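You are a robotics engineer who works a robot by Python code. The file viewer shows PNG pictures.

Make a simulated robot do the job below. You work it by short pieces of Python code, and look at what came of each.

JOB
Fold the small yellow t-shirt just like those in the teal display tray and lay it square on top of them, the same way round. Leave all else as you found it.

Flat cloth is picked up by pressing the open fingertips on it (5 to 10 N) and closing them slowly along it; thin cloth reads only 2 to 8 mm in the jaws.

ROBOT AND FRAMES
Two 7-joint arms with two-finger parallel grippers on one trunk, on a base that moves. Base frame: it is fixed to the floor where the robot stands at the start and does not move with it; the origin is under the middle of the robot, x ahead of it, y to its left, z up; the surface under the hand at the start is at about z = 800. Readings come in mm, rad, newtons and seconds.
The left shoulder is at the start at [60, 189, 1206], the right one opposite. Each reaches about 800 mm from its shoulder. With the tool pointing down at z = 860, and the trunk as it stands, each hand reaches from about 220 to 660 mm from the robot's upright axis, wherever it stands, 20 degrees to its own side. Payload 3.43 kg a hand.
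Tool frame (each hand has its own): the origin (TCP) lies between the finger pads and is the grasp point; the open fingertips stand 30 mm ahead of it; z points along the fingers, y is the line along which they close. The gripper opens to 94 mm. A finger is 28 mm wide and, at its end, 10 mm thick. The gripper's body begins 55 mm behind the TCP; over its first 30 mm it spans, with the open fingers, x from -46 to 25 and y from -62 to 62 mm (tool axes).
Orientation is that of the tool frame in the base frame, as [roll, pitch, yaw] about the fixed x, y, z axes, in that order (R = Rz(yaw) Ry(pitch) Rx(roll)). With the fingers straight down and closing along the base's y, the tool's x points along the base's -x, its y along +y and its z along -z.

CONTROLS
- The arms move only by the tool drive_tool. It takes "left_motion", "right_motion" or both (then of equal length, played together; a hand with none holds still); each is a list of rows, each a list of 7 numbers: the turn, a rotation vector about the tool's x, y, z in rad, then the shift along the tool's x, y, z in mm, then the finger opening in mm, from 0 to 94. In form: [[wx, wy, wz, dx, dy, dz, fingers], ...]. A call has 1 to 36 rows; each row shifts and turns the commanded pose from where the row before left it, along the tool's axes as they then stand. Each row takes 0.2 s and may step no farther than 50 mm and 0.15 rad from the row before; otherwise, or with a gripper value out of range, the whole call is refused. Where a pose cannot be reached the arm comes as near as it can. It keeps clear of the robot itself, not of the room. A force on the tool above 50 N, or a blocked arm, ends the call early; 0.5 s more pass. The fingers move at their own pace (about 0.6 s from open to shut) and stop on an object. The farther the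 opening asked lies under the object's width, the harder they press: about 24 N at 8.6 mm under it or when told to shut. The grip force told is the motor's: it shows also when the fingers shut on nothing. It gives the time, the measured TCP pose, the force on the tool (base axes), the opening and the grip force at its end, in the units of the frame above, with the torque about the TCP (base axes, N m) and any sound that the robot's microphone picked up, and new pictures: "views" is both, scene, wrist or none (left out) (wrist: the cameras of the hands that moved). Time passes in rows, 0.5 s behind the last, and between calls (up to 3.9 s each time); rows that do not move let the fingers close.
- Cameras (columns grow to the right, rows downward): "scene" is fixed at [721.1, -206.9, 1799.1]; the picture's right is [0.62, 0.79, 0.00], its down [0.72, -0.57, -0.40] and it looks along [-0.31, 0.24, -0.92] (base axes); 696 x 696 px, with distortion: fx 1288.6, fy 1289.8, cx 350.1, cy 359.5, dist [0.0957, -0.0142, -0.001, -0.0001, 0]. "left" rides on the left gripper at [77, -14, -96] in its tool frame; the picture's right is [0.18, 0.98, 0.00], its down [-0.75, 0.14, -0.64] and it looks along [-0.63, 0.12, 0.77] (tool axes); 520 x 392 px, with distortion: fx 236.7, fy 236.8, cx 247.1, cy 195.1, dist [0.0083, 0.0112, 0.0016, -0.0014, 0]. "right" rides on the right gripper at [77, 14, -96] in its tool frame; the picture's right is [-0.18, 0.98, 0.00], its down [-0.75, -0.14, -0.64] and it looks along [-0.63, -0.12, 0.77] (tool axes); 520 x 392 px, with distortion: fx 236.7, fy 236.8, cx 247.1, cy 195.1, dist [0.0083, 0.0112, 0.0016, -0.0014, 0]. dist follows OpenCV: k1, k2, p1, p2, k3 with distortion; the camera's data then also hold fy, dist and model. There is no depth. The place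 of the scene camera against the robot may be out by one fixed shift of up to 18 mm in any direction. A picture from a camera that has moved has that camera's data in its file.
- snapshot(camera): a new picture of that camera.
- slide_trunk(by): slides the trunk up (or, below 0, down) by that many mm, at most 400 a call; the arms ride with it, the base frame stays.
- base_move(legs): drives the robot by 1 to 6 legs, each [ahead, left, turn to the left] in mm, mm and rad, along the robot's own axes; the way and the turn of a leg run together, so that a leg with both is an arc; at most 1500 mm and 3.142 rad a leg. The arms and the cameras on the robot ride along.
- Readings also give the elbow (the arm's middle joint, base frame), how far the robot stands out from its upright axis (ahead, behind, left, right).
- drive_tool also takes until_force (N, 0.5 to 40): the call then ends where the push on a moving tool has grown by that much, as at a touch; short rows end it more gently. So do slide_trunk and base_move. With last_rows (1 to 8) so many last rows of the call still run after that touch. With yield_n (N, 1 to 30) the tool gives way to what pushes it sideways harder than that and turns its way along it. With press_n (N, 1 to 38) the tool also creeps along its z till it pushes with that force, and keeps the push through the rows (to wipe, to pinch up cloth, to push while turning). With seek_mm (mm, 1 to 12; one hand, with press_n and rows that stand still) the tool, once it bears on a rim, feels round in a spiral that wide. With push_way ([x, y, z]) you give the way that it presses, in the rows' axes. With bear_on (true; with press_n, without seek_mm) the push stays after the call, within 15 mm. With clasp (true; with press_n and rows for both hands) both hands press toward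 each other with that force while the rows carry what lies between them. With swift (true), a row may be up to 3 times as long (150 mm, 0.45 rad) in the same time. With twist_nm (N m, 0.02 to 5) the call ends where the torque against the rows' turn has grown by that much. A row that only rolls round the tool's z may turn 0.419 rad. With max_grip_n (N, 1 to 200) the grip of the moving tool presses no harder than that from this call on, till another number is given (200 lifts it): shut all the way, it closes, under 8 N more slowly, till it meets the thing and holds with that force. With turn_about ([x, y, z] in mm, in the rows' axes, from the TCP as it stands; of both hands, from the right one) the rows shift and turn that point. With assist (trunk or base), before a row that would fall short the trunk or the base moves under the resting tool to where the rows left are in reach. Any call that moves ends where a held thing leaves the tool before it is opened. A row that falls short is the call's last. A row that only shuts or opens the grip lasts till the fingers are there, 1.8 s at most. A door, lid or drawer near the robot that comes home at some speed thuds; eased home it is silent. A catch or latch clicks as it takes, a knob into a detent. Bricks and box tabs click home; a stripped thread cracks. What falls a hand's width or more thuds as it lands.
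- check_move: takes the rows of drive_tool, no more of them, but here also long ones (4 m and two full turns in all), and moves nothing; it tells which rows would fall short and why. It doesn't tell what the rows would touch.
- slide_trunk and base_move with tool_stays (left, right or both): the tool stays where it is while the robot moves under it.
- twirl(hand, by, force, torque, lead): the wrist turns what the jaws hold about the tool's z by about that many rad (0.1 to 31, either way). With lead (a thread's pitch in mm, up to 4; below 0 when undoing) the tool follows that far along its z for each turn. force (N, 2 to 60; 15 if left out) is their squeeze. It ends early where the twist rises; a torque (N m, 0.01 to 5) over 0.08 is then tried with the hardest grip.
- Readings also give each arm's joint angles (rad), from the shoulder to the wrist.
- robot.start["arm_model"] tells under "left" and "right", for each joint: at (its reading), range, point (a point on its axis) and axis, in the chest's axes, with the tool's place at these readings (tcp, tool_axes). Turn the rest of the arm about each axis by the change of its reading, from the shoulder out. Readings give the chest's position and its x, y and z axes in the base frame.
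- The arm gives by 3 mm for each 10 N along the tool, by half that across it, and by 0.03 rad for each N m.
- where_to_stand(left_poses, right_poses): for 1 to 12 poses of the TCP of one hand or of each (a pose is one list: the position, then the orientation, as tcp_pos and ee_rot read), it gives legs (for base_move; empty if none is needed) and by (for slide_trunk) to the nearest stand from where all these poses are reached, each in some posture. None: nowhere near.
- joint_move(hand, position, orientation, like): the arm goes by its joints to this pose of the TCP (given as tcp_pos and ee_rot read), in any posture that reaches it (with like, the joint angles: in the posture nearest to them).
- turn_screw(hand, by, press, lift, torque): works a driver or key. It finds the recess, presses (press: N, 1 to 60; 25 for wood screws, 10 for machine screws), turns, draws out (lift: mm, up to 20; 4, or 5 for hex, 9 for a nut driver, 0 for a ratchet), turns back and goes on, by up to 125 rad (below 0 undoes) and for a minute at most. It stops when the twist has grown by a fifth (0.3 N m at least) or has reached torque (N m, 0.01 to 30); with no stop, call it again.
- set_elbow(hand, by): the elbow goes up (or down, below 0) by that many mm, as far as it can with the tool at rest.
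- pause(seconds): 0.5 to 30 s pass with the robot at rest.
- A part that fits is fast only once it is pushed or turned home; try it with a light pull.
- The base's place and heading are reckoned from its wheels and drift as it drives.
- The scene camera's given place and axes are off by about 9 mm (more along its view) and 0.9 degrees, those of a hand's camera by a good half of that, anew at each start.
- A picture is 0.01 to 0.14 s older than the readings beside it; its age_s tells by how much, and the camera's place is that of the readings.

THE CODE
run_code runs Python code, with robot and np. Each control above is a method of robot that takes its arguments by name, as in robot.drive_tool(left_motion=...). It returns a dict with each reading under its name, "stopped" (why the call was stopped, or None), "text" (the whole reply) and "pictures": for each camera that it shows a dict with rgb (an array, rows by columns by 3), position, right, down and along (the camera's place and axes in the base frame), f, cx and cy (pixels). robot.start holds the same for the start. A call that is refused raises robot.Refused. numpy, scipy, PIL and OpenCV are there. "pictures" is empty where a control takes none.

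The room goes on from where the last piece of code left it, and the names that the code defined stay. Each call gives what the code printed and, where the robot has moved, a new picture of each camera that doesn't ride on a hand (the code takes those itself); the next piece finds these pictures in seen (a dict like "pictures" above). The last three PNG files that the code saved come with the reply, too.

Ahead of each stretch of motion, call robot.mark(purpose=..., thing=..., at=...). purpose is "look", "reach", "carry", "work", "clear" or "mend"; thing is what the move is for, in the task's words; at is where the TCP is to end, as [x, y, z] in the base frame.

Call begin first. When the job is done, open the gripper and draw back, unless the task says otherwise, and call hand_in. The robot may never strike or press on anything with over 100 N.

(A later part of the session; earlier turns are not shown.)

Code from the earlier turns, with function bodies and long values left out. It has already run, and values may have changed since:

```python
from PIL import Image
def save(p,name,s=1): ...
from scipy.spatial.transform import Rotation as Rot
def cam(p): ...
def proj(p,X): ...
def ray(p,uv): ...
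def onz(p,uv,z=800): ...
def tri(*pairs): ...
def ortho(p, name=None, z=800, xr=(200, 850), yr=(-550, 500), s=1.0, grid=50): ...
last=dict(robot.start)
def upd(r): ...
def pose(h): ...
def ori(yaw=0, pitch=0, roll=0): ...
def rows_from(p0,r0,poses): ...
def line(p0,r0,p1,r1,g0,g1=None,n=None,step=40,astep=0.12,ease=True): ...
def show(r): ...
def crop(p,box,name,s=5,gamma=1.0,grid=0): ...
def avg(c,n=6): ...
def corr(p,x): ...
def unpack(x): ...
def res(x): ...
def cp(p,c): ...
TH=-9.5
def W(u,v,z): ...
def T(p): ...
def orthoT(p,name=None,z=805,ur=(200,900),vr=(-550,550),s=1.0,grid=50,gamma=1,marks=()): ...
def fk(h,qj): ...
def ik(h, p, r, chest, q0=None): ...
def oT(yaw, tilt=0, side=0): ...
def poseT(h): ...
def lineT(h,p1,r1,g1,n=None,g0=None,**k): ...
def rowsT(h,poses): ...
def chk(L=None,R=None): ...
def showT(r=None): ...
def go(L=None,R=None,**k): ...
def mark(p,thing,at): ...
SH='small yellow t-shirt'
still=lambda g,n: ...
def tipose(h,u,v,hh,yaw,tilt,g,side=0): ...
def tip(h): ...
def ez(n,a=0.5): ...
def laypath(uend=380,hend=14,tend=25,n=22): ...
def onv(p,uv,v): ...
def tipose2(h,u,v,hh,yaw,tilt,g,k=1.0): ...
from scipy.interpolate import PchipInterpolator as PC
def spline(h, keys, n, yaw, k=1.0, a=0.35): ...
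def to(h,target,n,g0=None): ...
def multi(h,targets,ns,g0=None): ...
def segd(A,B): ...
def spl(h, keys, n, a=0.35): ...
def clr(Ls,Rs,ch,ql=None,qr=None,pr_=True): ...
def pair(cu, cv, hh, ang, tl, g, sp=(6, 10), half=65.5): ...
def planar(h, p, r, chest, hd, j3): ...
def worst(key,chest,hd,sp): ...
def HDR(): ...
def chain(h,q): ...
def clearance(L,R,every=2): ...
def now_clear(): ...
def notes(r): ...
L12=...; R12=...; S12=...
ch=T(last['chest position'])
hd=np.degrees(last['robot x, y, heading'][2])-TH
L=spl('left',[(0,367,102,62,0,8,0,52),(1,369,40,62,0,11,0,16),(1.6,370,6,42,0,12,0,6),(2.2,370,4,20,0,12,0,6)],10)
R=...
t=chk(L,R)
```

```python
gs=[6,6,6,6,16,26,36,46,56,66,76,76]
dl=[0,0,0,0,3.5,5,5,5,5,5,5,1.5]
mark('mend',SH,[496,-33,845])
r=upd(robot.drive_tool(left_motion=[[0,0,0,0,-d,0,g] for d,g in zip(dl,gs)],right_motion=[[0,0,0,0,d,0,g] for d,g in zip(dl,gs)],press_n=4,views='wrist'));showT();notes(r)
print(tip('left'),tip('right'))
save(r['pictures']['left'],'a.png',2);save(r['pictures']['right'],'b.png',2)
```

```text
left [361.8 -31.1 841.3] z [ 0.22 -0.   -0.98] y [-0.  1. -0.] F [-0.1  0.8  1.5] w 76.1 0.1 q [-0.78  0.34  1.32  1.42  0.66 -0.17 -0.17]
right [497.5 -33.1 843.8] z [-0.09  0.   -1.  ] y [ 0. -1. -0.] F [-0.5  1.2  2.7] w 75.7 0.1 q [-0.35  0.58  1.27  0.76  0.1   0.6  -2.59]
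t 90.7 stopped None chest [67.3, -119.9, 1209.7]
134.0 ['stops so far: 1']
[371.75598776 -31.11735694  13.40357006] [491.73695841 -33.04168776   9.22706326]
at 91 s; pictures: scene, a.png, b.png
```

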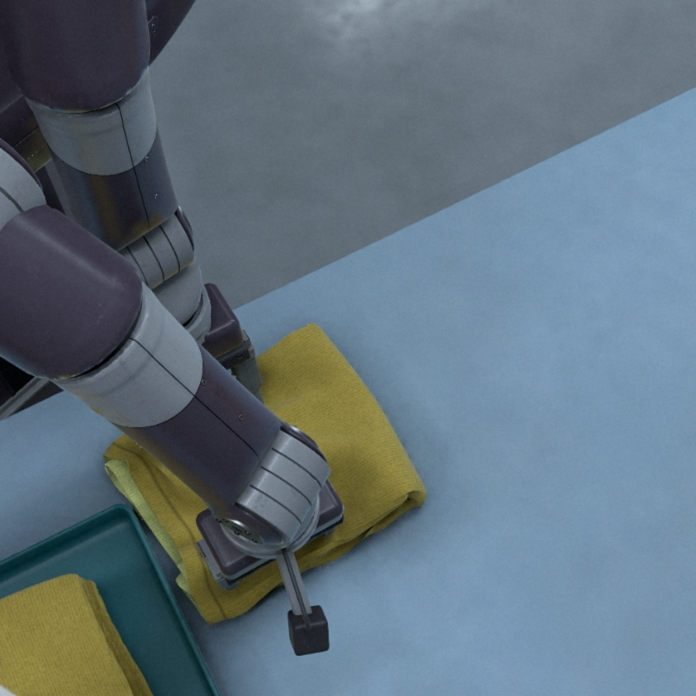

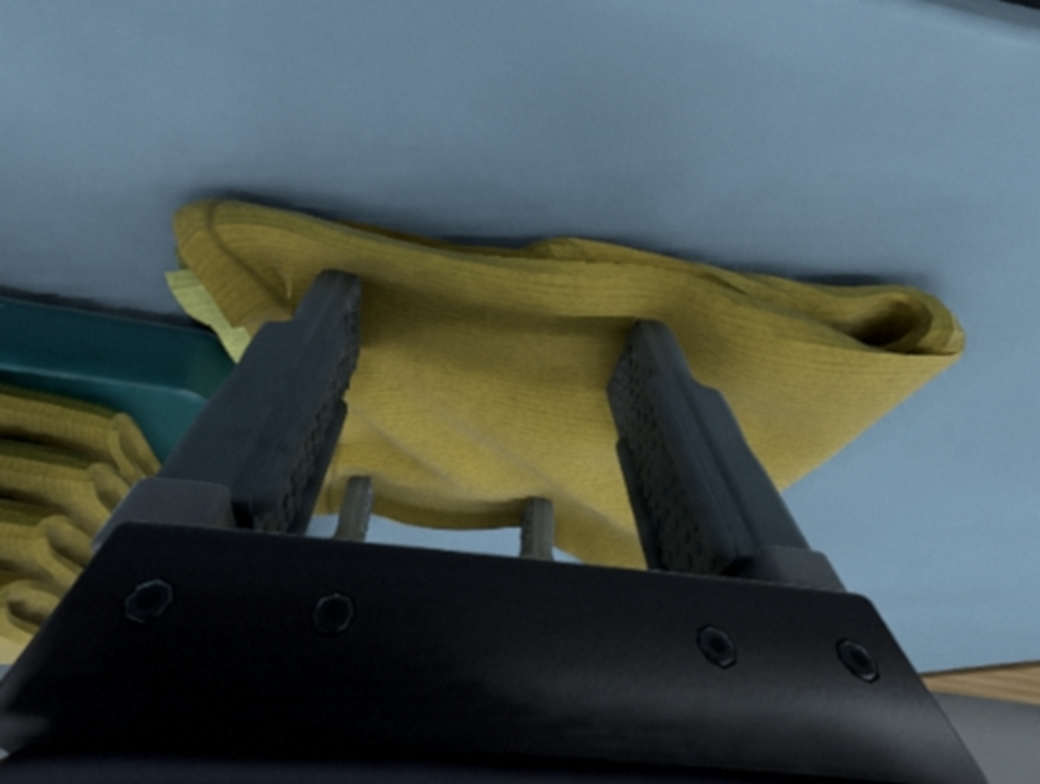

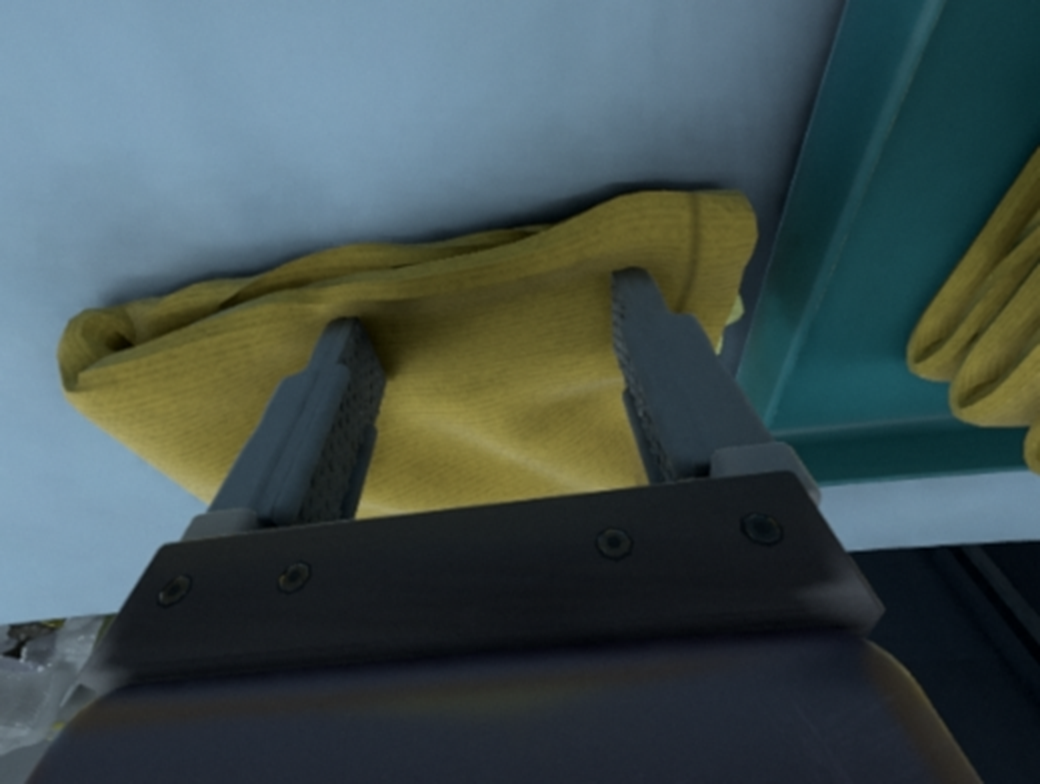

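```python
L=spl('left',[(0,371.5,-31,13.4,0,12,0,76),(1,370,-28,52,0,12,0,72),(2,368,30,68,0,10,0,60),(3,367,78,58,0,8,0,52)],10)
R=spl('right',[(0,492,-33,9.3,180,-5,0,76),(1,493,-30,52,180,-5,0,72),(2,496,28,68,180,-3,0,60),(3,498,76,58,180,-2,0,52)],10)
t=chk(L,R);clearance(L,R)
if 'every row' in t:
    mark('reach',SH,R[-1][0]);r=go(L,R);notes(r)
    S13=avg('scene',3);L13=avg('left',3);R13=avg('right',3)
    Image.fromarray(np.hstack([L13['rgb'],R13['rgb']])).resize((1560,588),Image.LANCZOS).save('a.png')
    A=orthoT(cp(L13,'left'),None,z=813,ur=(300,560),vr=(-130,130),s=2.5,grid=20);B=orthoT(cp(R13,'right'),None,z=819,ur=(300,560),vr=(-130,130),s=2.5,grid=20)
    Image.fromarray(np.hstack([A,B])).save('b.png')
    orthoT(cp(S13,'scene'),'c.png',z=818,ur=(300,600),vr=(-160,230),s=2.6,grid=20)
```

```text
left_motion 10 max step 26.2 0.016
right_motion 10 max step 26.2 0.016
every row is in reach
[361. -30. 864.] 0 0 [-0.77  0.3   1.24  1.53  0.69 -0.15 -0.22] [-0.35  0.5   1.27  0.8   0.09  0.64 -2.57] 133.0
[360. -25. 883.] 0 0 [-0.76  0.25  1.18  1.63  0.71 -0.14 -0.25] [-0.36  0.44  1.27  0.83  0.08  0.67 -2.56] 136.0
[359.  21. 896.] 0 0 [-0.58  0.14  1.25  1.66  0.59 -0.09 -0.31] [-0.45  0.51  1.19  0.76  0.06  0.73 -2.44] 143.0
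[359.  55. 894.] 0 0 [-0.44  0.09  1.31  1.63  0.51 -0.04 -0.37] [-0.51  0.62  1.1   0.68  0.04  0.77 -2.37] 146.0
[359.  78. 886.] 0 0 [-0.34  0.09  1.36  1.57  0.46 -0.01 -0.41] [-0.54  0.72  1.04  0.62  0.04  0.79 -2.33] 146.0
left [359.5  77.8 886.5] z [ 0.14 -0.   -0.99] y [ 0.  1. -0.] F [-0.2 -0.2  0.1] w 52.4 0.1 q [-0.35  0.08  1.36  1.58  0.43 -0.02 -0.38]
right [501.2  76.9 891.4] z [-0.03 -0.01 -1.  ] y [ 0.   -1.    0.01] F [-0.3  0.4 -0.1] w 52.4 0.0 q [-0.55  0.71  1.03  0.64  0.03  0.79 -2.32]
t 94.6 stopped None chest [67.5, -119.4, 1209.7]
145.0 ['stops so far: 1']
at 95 s; pictures: scene, a.png, b.png, c.png
```

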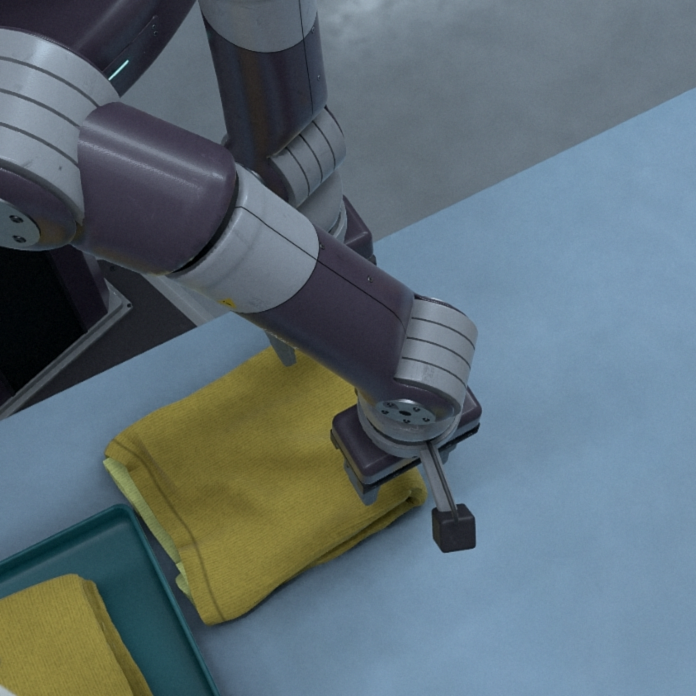

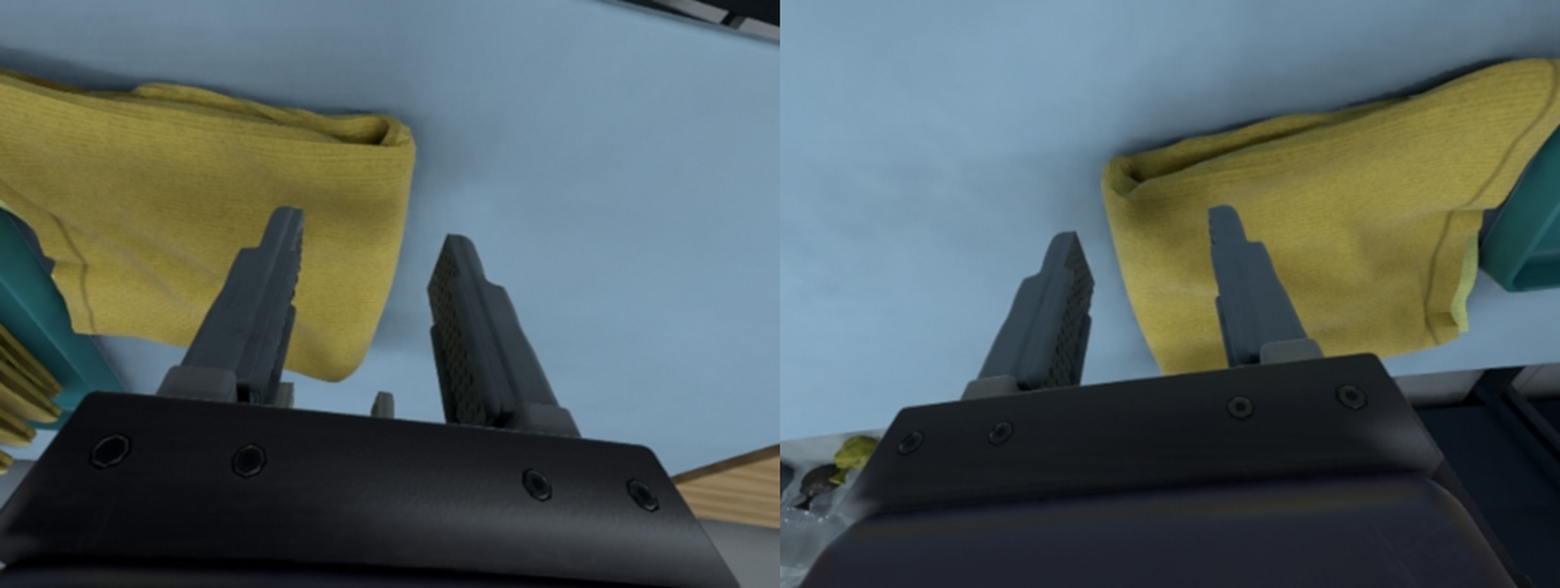

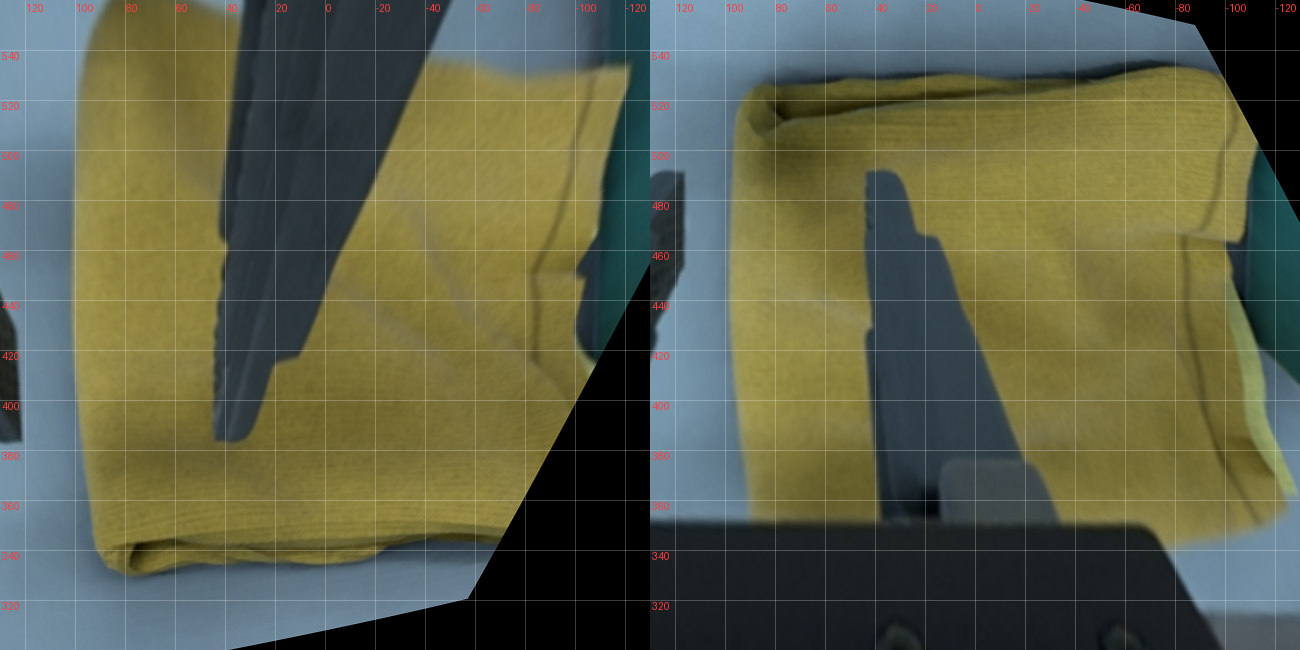

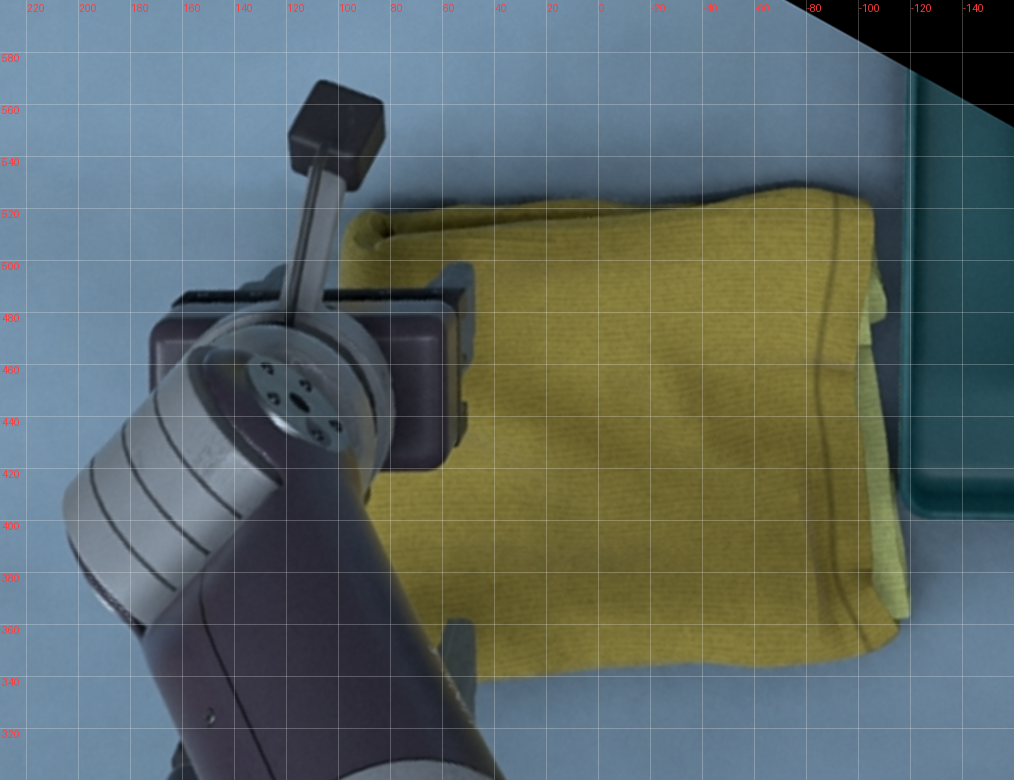

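```python
L=to('left',tipose('left',366,77,12,0,8,62),5,g0=56);R=to('right',tipose('right',496,77,9,180,-2,62),5,g0=56)
clearance(L,R,5)
mark('reach',SH,R[-1][0]);r=go(L,R,views='wrist');notes(r);print(tip('left'),tip('right'))
save(r['pictures']['left'],'a.png',2);save(r['pictures']['right'],'b.png',2)
```

```text
[358.  77. 840.] 0 0 [-0.35  0.15  1.58  1.29  0.41 -0.02 -0.36] [-0.55  0.88  0.99  0.57  0.04  0.73 -2.33] 146.0
left [359.3  76.9 840.1] z [ 0.14  0.01 -0.99] y [-0.01  1.    0.  ] F [-0.2 -0.   1.5] w 61.4 0.0 q [-0.36  0.18  1.53  1.33  0.42 -0.04 -0.35]
right [500.5  76.9 843.6] z [-0.03 -0.   -1.  ] y [-0. -1.  0.] F [0.  0.5 1.5] w 61.4 0.0 q [-0.55  0.87  0.99  0.58  0.04  0.73 -2.33]
t 96.1 stopped None chest [67.6, -119.3, 1209.7]
142.0 ['stops so far: 1']
[366.90877667  77.02167155  11.7773261 ] [496.48888898  76.74927313   8.91652702]
at 96 s; pictures: scene, a.png, b.png
```

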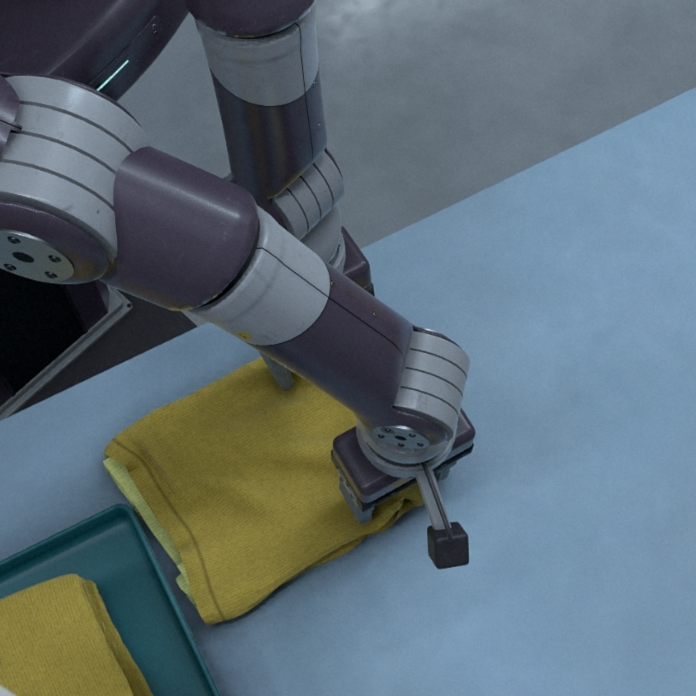

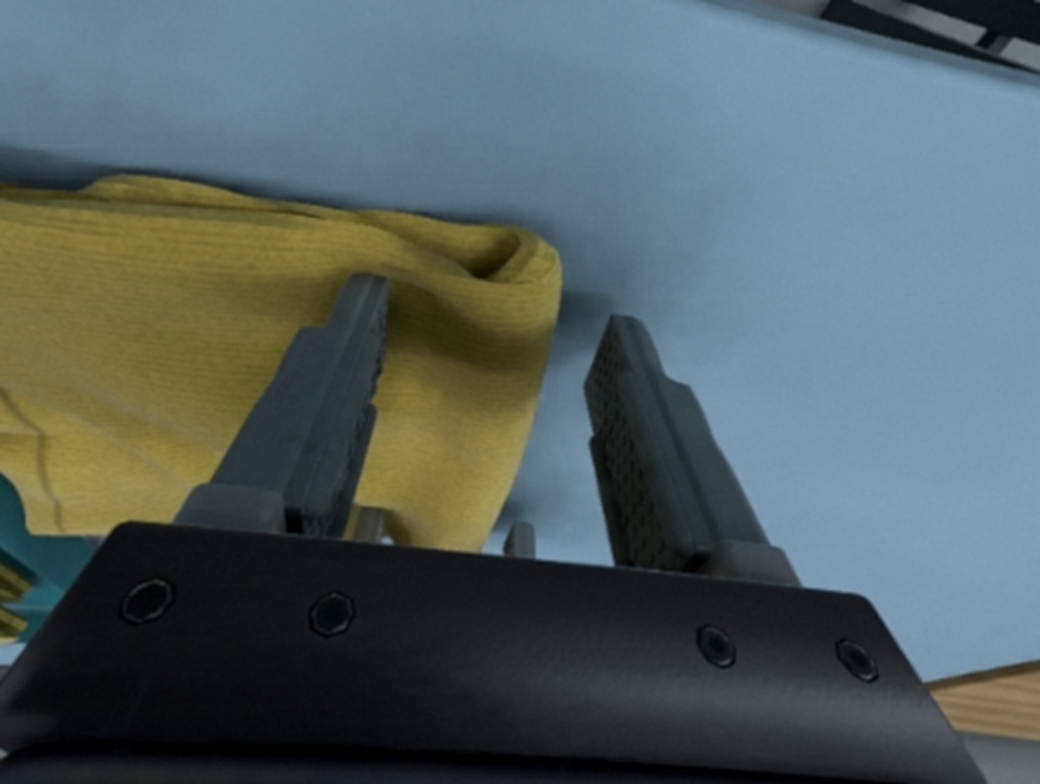

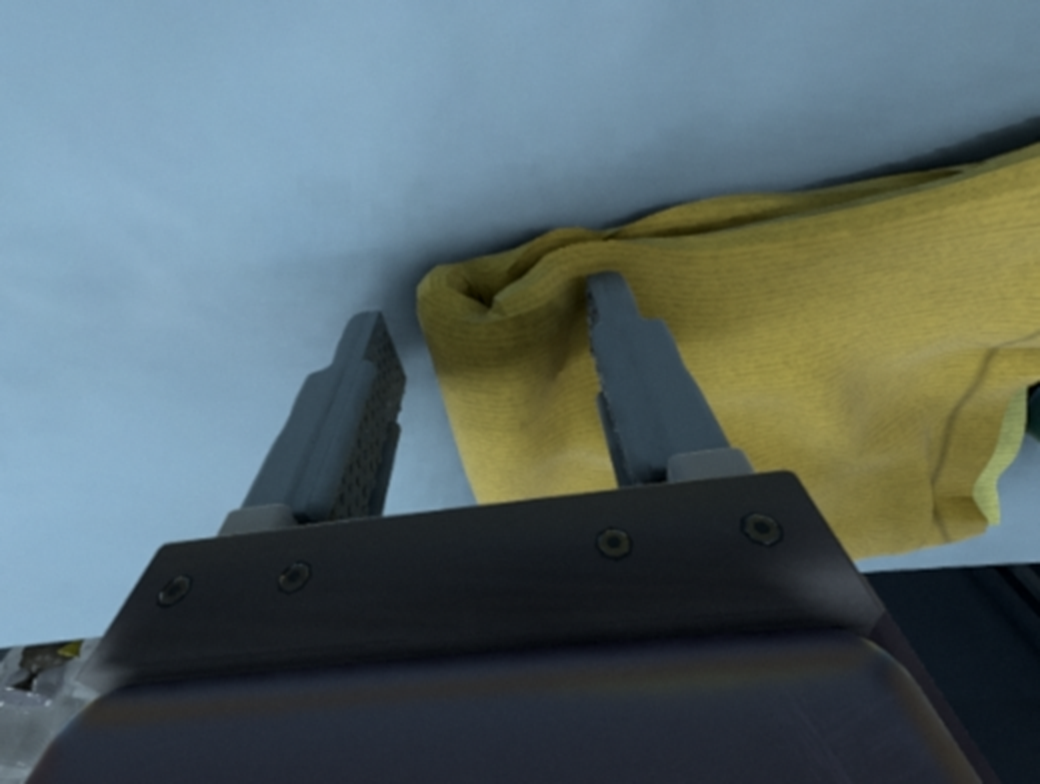

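```python
gs=[55,48,41,34,27,20,0,0,0]
dl=[2.5,3.5,3.5,3.5,3.5,3.5,3.5,0,0]
mark('work',SH,[500,100,844])
r=upd(robot.drive_tool(left_motion=[[0,0,0,0,d,0,g] for d,g in zip(dl,gs)],right_motion=[[0,0,0,0,-d,0,g] for d,g in zip(dl,gs)],views='wrist'));showT();notes(r)
print(tip('left'),tip('right'))
save(r['pictures']['left'],'a.png',2);save(r['pictures']['right'],'b.png',2)
orthoT(cp(avg('scene',3),'scene'),'c.png',z=812,ur=(300,600),vr=(-160,230),s=2.6,grid=20)
```

```text
left [359.1 100.7 840.8] z [ 0.14  0.   -0.99] y [-0.  1.  0.] F [ 0.  -0.7  3.2] w 8.5 16.4 q [-0.26  0.11  1.61  1.28  0.35  0.   -0.39]
right [500.3 100.2 844.6] z [-0.03  0.   -1.  ] y [-0. -1. -0.] F [-0.9 -0.3  2.8] w 9.2 24.0 q [-0.58  0.93  0.94  0.5   0.04  0.78 -2.29]
t 98.6 stopped None chest [67.2, -119.2, 1206.8]
148.0 ['stops so far: 1']
[366.78240502 100.81093735  12.49355779] [496.43226497 100.26185889   9.91369251]
at 99 s; pictures: scene, a.png, b.png, c.png
```

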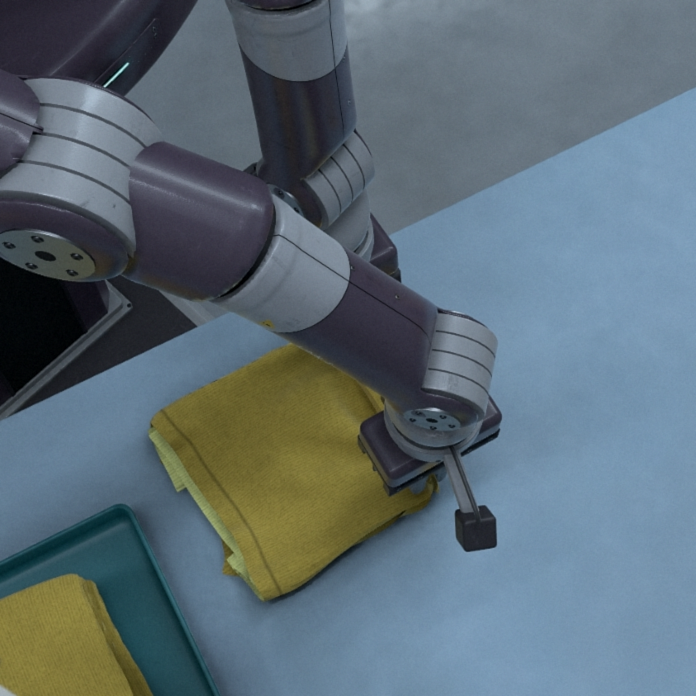

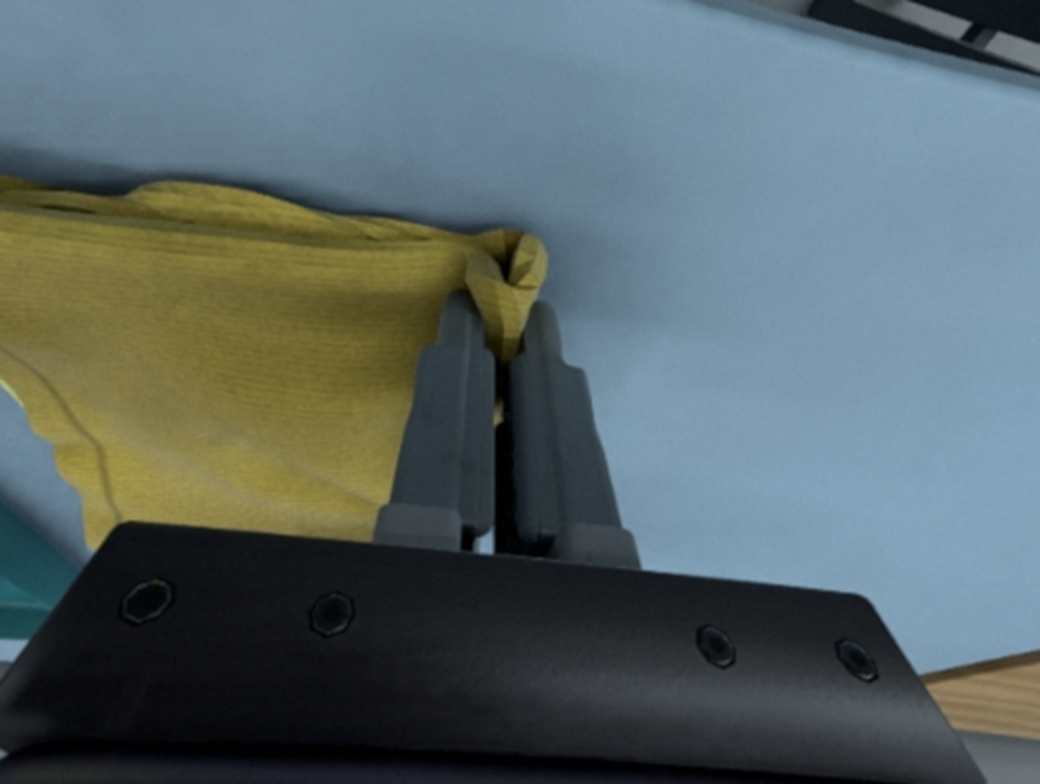

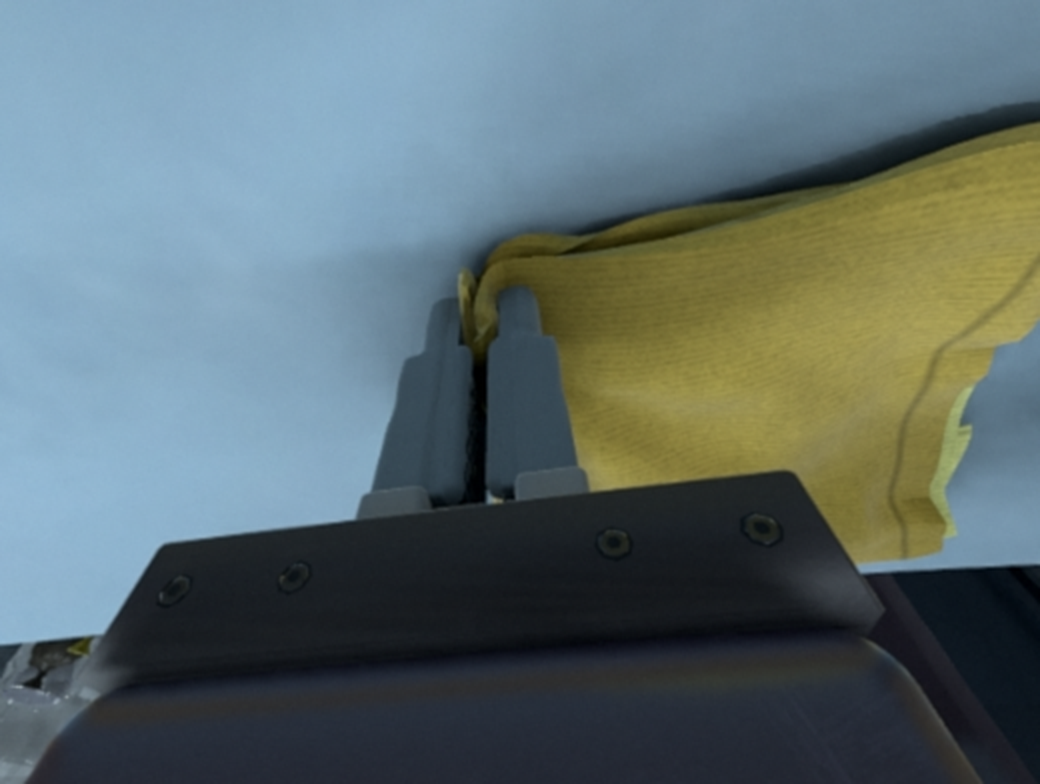

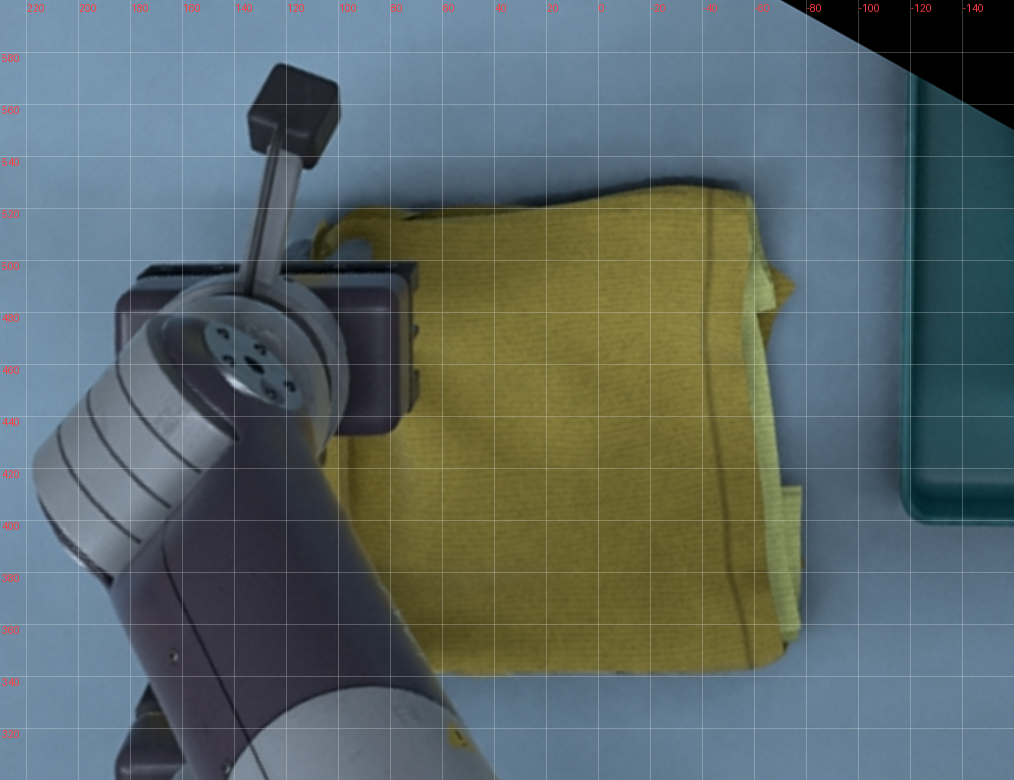

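```python
L=spl('left',[(0,366.8,100.8,12.5,0,8,0,0),(1,368,78,135,0,8,0,0)],8)
R=spl('right',[(0,496.4,100.3,10,180,-2,0,0),(1,498,78,133,180,-2,0,0)],8)
t=chk(L,R);clearance(L,R,4)
if 'every row' in t:
    mark('carry',SH,R[-1][0]);r=go(L,R);notes(r)
    S14=avg('scene',3);L14=avg('left',3);R14=avg('right',3)
    crop(L14,(60,30,380,280),'a.png',3,0.8);crop(R14,(140,30,460,280),'b.png',3,0.8)
```

```text
left_motion 8 max step 18.1 0.004
right_motion 8 max step 18.2 0.007
every row is in reach
[360.  89. 902.] 0 0 [-0.3  -0.13  1.53  1.49 -0.    0.12  0.01] [-0.56  0.71  1.01  0.61  0.04  0.84 -2.31] 153.0
[360.  78. 963.] 0 0 [-0.35 -0.29  1.38  1.67 -0.03  0.25  0.08] [-0.55  0.51  1.03  0.71  0.03  0.91 -2.32] 154.0
left [360.9  77.9 962.1] z [ 0.14  0.   -0.99] y [0.01 1.   0.  ] F [ 0.3 -0.  -0.3] w 8.3 16.4 q [-0.35  0.2   0.72  2.1   0.42 -0.03 -0.36]
right [502.8  78.2 966.4] z [-0.04 -0.   -1.  ] y [-0. -1.  0.] F [-1.1  0.3 -0.5] w 8.5 24.6 q [-0.55  0.51  1.02  0.73  0.04  0.91 -2.33]
t 100.6 stopped None chest [67.7, -119.3, 1206.8]
141.0 ['stops so far: 1']
at 101 s; pictures: scene, a.png, b.png
```

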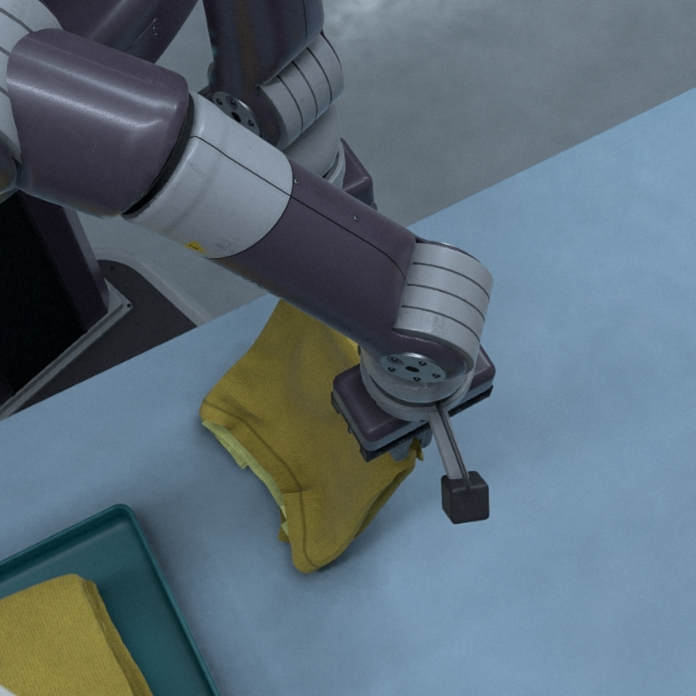

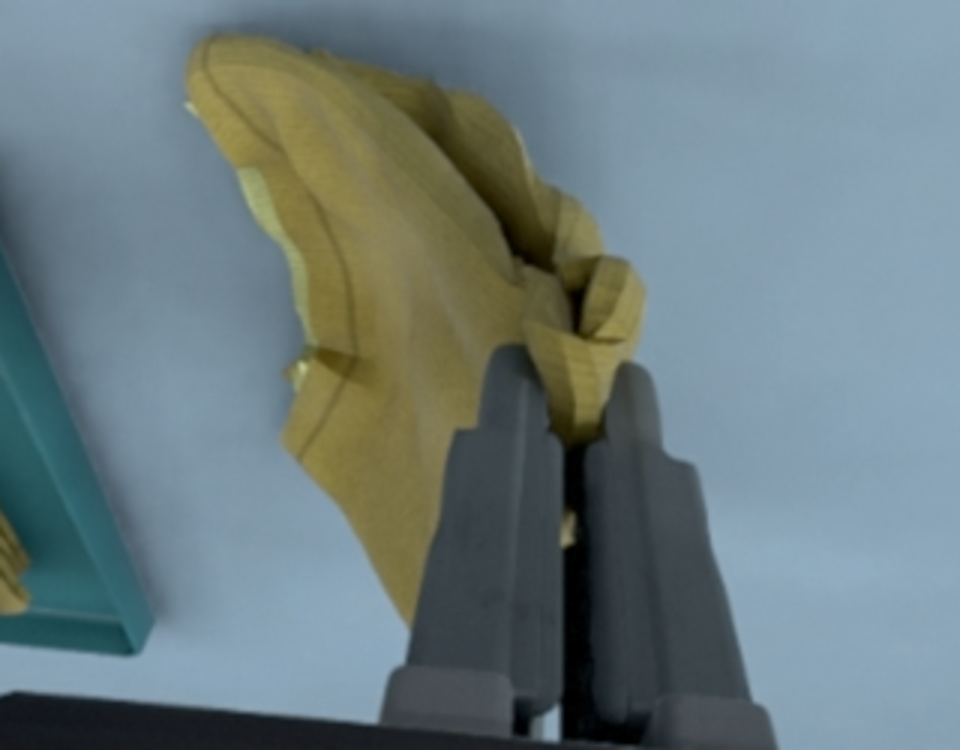

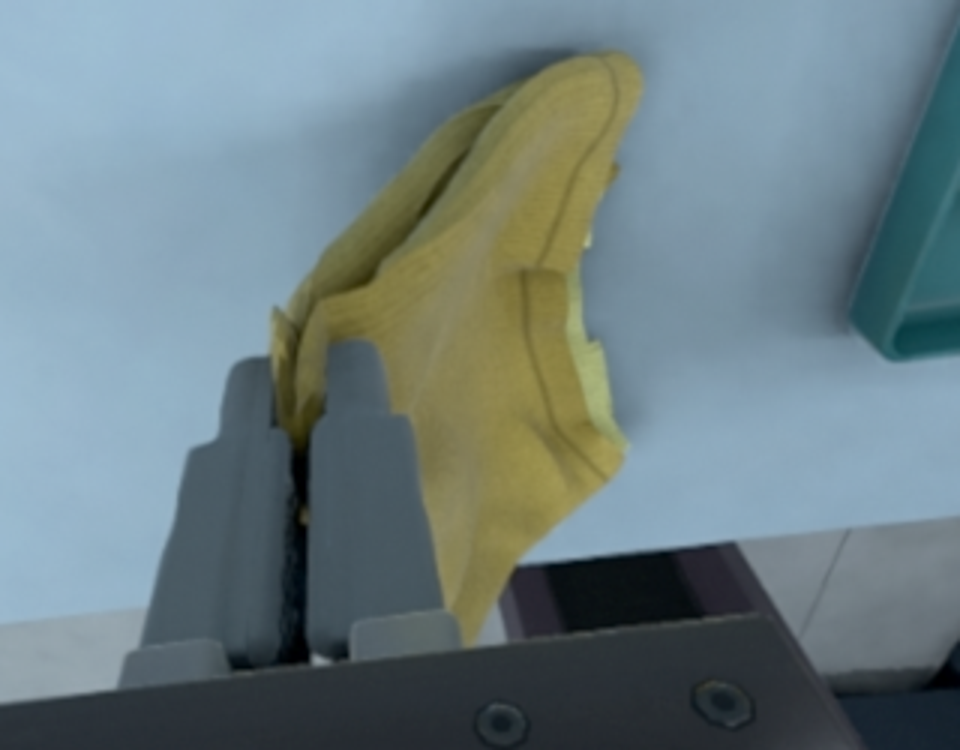

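```python
print(tip('left'),tip('right'))
def pairpath(keys,n,g=0,a=0.35,sp=(8,2),half=65):
    # keys: (s,cu,cv,height,ang,tilt)
    K=np.array(keys,float);f=PC(K[:,0],K[:,1:]);L=[];R=[]
    for t in ez(n,a):
        l,r=pair(*f(K[0,0]+t*(K[-1,0]-K[0,0])),g,sp=sp,half=half);L.append(l);R.append(r)
    return L,R
L,R=pairpath([(0,433.5,78,133,0,0),(1,445,45,215,-6,2),(2,490,15,285,-32,10),(3,590,30,320,-73,24)],16)
t=chk(L,R);clearance(L,R,2)
```

```text
[368.51420634  78.01619618 133.78539871] [498.47622085  78.11225211 131.72907333]
left_motion 16 max step 26.9 0.141
right_motion 16 max step 24.2 0.141
left hand would fall short: row 7, 9, 10, 11, 12, 13, 14, 15, 16 (row 7: joint 4, 5 at its end (1 is at the shoulder); short by 8.0 mm and 0.035 rad; the last pose is in reach with the trunk moved by -100.0 mm; with assist the robot looks for a place from which the rows are in reach)
[362.  69. 986.] 0 0 [-0.39  0.01  0.87  2.01 -0.12  0.12  0.2 ] [-0.53  0.42  1.04  0.78  0.04  0.93 -2.33] 149.0
[ 366.   59. 1016.] 0 0 [-0.43 -0.06  0.8   2.03 -0.12  0.23  0.2 ] [-0.49  0.33  1.01  0.88  0.05  0.94 -2.33] 152.0
[ 374.   50. 1048.] 0 0 [-0.47 -0.1   0.73  2.03 -0.13  0.35  0.18] [-0.45  0.25  0.93  1.02  0.06  0.94 -2.32] 153.0
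[ 391.   43. 1082.] 0 0 [-0.5  -0.11  0.65  1.99 -0.17  0.48  0.06] [-0.36  0.12  0.94  1.09  0.1   0.94 -2.26] 156.0
[ 420.   46. 1110.] 0 0 [-0.5  -0.09  0.58  1.92 -0.21  0.55 -0.17] [-0.28  0.01  0.95  1.16  0.14  0.9  -2.13] 163.0
[ 459.   59. 1128.] 0 0 [-0.44 -0.03  0.53  1.84 -0.22  0.55 -0.47] [-0.23 -0.06  0.96  1.19  0.13  0.83 -1.93] 164.0
[ 508.   76. 1140.] 0 0 [-0.36  0.06  0.49  1.73 -0.15  0.5  -0.88] [-0.23 -0.1   0.98  1.2   0.06  0.73 -1.63] 162.0
[ 555.   93. 1146.] 0 0 [-0.28  0.16  0.48  1.61  0.05  0.46 -1.35] [-0.26 -0.1   1.    1.17 -0.11  0.67 -1.24] 161.0
at 101 s; pictures: scene
```

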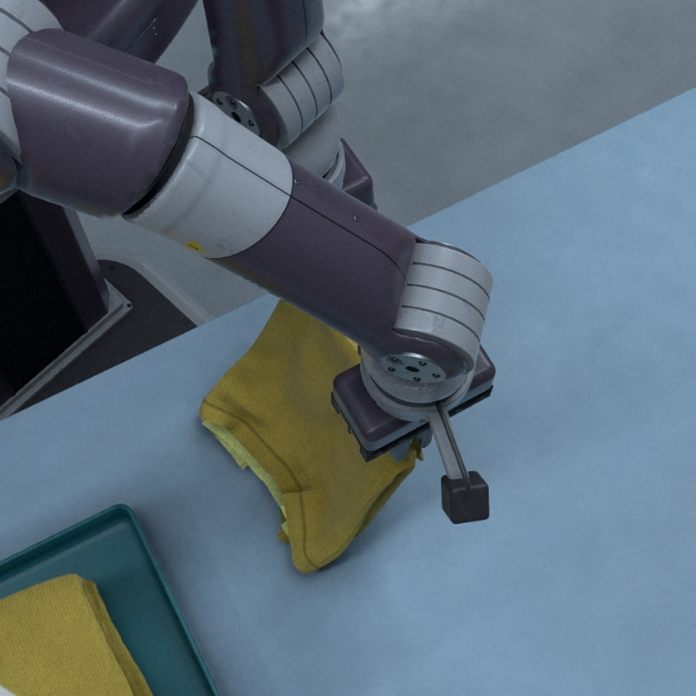

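```python
def shoulder(h): return T(last['chest position'])+HDR().apply([58.2,188.8 if h=='left' else -188.8,0])
def inplane(h,ps,w):
    # remove the share w of the lean that is across the arm's plane, keeping the fingertips where they are
    out=[]
    for (p,r,g),k in zip(ps,w):
        tp=p+r.apply([0,0,30]);z=r.apply([0,0,1.]);e=tp-shoulder(h);e[2]=0;e/=np.linalg.norm(e);n=np.cross([0,0,1.],e)
        z2=z-k*(z@n)*n;z2/=np.linalg.norm(z2);ax=np.cross(z,z2)
        r2=Rot.from_rotvec(ax)*r;out.append((tp-r2.apply([0,0,30]),r2,g))
    return out
keys=[(0,433.5,78,133,0,0),(1,450,52,215,-4,0),(2,495,20,285,-30,9),(3,590,30,320,-73,24)]
L,R=pairpath(keys,18)
L=inplane('left',L,np.interp(np.arange(18),[0,8,14],[1,1,0]))
t=chk(L,R);clearance(L,R,3)
```

```text
left_motion 18 max step 22.9 0.132
right_motion 18 max step 22.2 0.132
every row is in reach
[365.  69. 996.] 0 0 [-0.37  0.13  0.64  2.15  0.01  0.09  0.05] [-0.52  0.42  0.98  0.82  0.03  0.94 -2.33] 147.0
[ 376.   59. 1037.] 0 0 [-0.41  0.05  0.55  2.15  0.    0.25  0.05] [-0.48  0.41  0.74  1.07  0.03  0.94 -2.33] 154.0
[ 397.   49. 1082.] 0 0 [-0.43  0.02  0.45  2.09  0.    0.44 -0.11] [-0.38  0.29  0.69  1.21  0.08  0.94 -2.27] 160.0
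[ 436.   54. 1117.] 0 0 [-0.43  0.04  0.38  1.99 -0.1   0.53 -0.37] [-0.27  0.14  0.71  1.31  0.14  0.85 -2.1 ] 168.0
[ 493.   72. 1137.] 0 0 [-0.39  0.13  0.34  1.87 -0.19  0.5  -0.71] [-0.22  0.05  0.73  1.36  0.11  0.71 -1.77] 163.0
[ 555.   93. 1146.] 0 0 [-0.28  0.24  0.32  1.71  0.05  0.43 -1.36] [-0.26  0.    0.78  1.35 -0.13  0.6  -1.23] 161.0
at 101 s; pictures: scene
```

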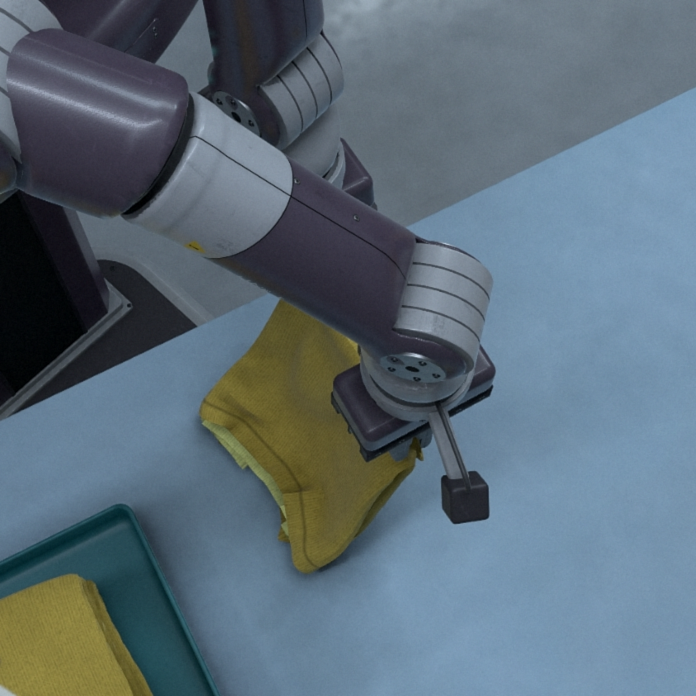

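```python
mark('carry',SH,R[-1][0]);r=go(L,R);notes(r)
S15=avg('scene',3);L15=avg('left',3);R15=avg('right',3)
crop(L15,(40,0,400,280),'a.png',3,0.8);crop(R15,(120,0,480,280),'b.png',3,0.8)
```

```text
left [ 553.8   94.2 1145.5] z [ 0.42 -0.02 -0.91] y [0.87 0.28 0.4 ] F [ 0.1 -0.6  0. ] w 7.8 15.2 q [-0.28  0.42 -0.07  1.95  0.06  0.4  -1.36]
right [ 599.7  -37.  1153.2] z [ 0.38  0.16 -0.91] y [-0.87 -0.27 -0.41] F [-0.1  0.7 -0.4] w 8.3 23.8 q [-0.26  0.03  0.69  1.44 -0.14  0.57 -1.22]
t 105.7 stopped None chest [67.9, -119.7, 1205.8]
163.0 ['stops so far: 1']
at 107 s; pictures: scene, a.png, b.png
```

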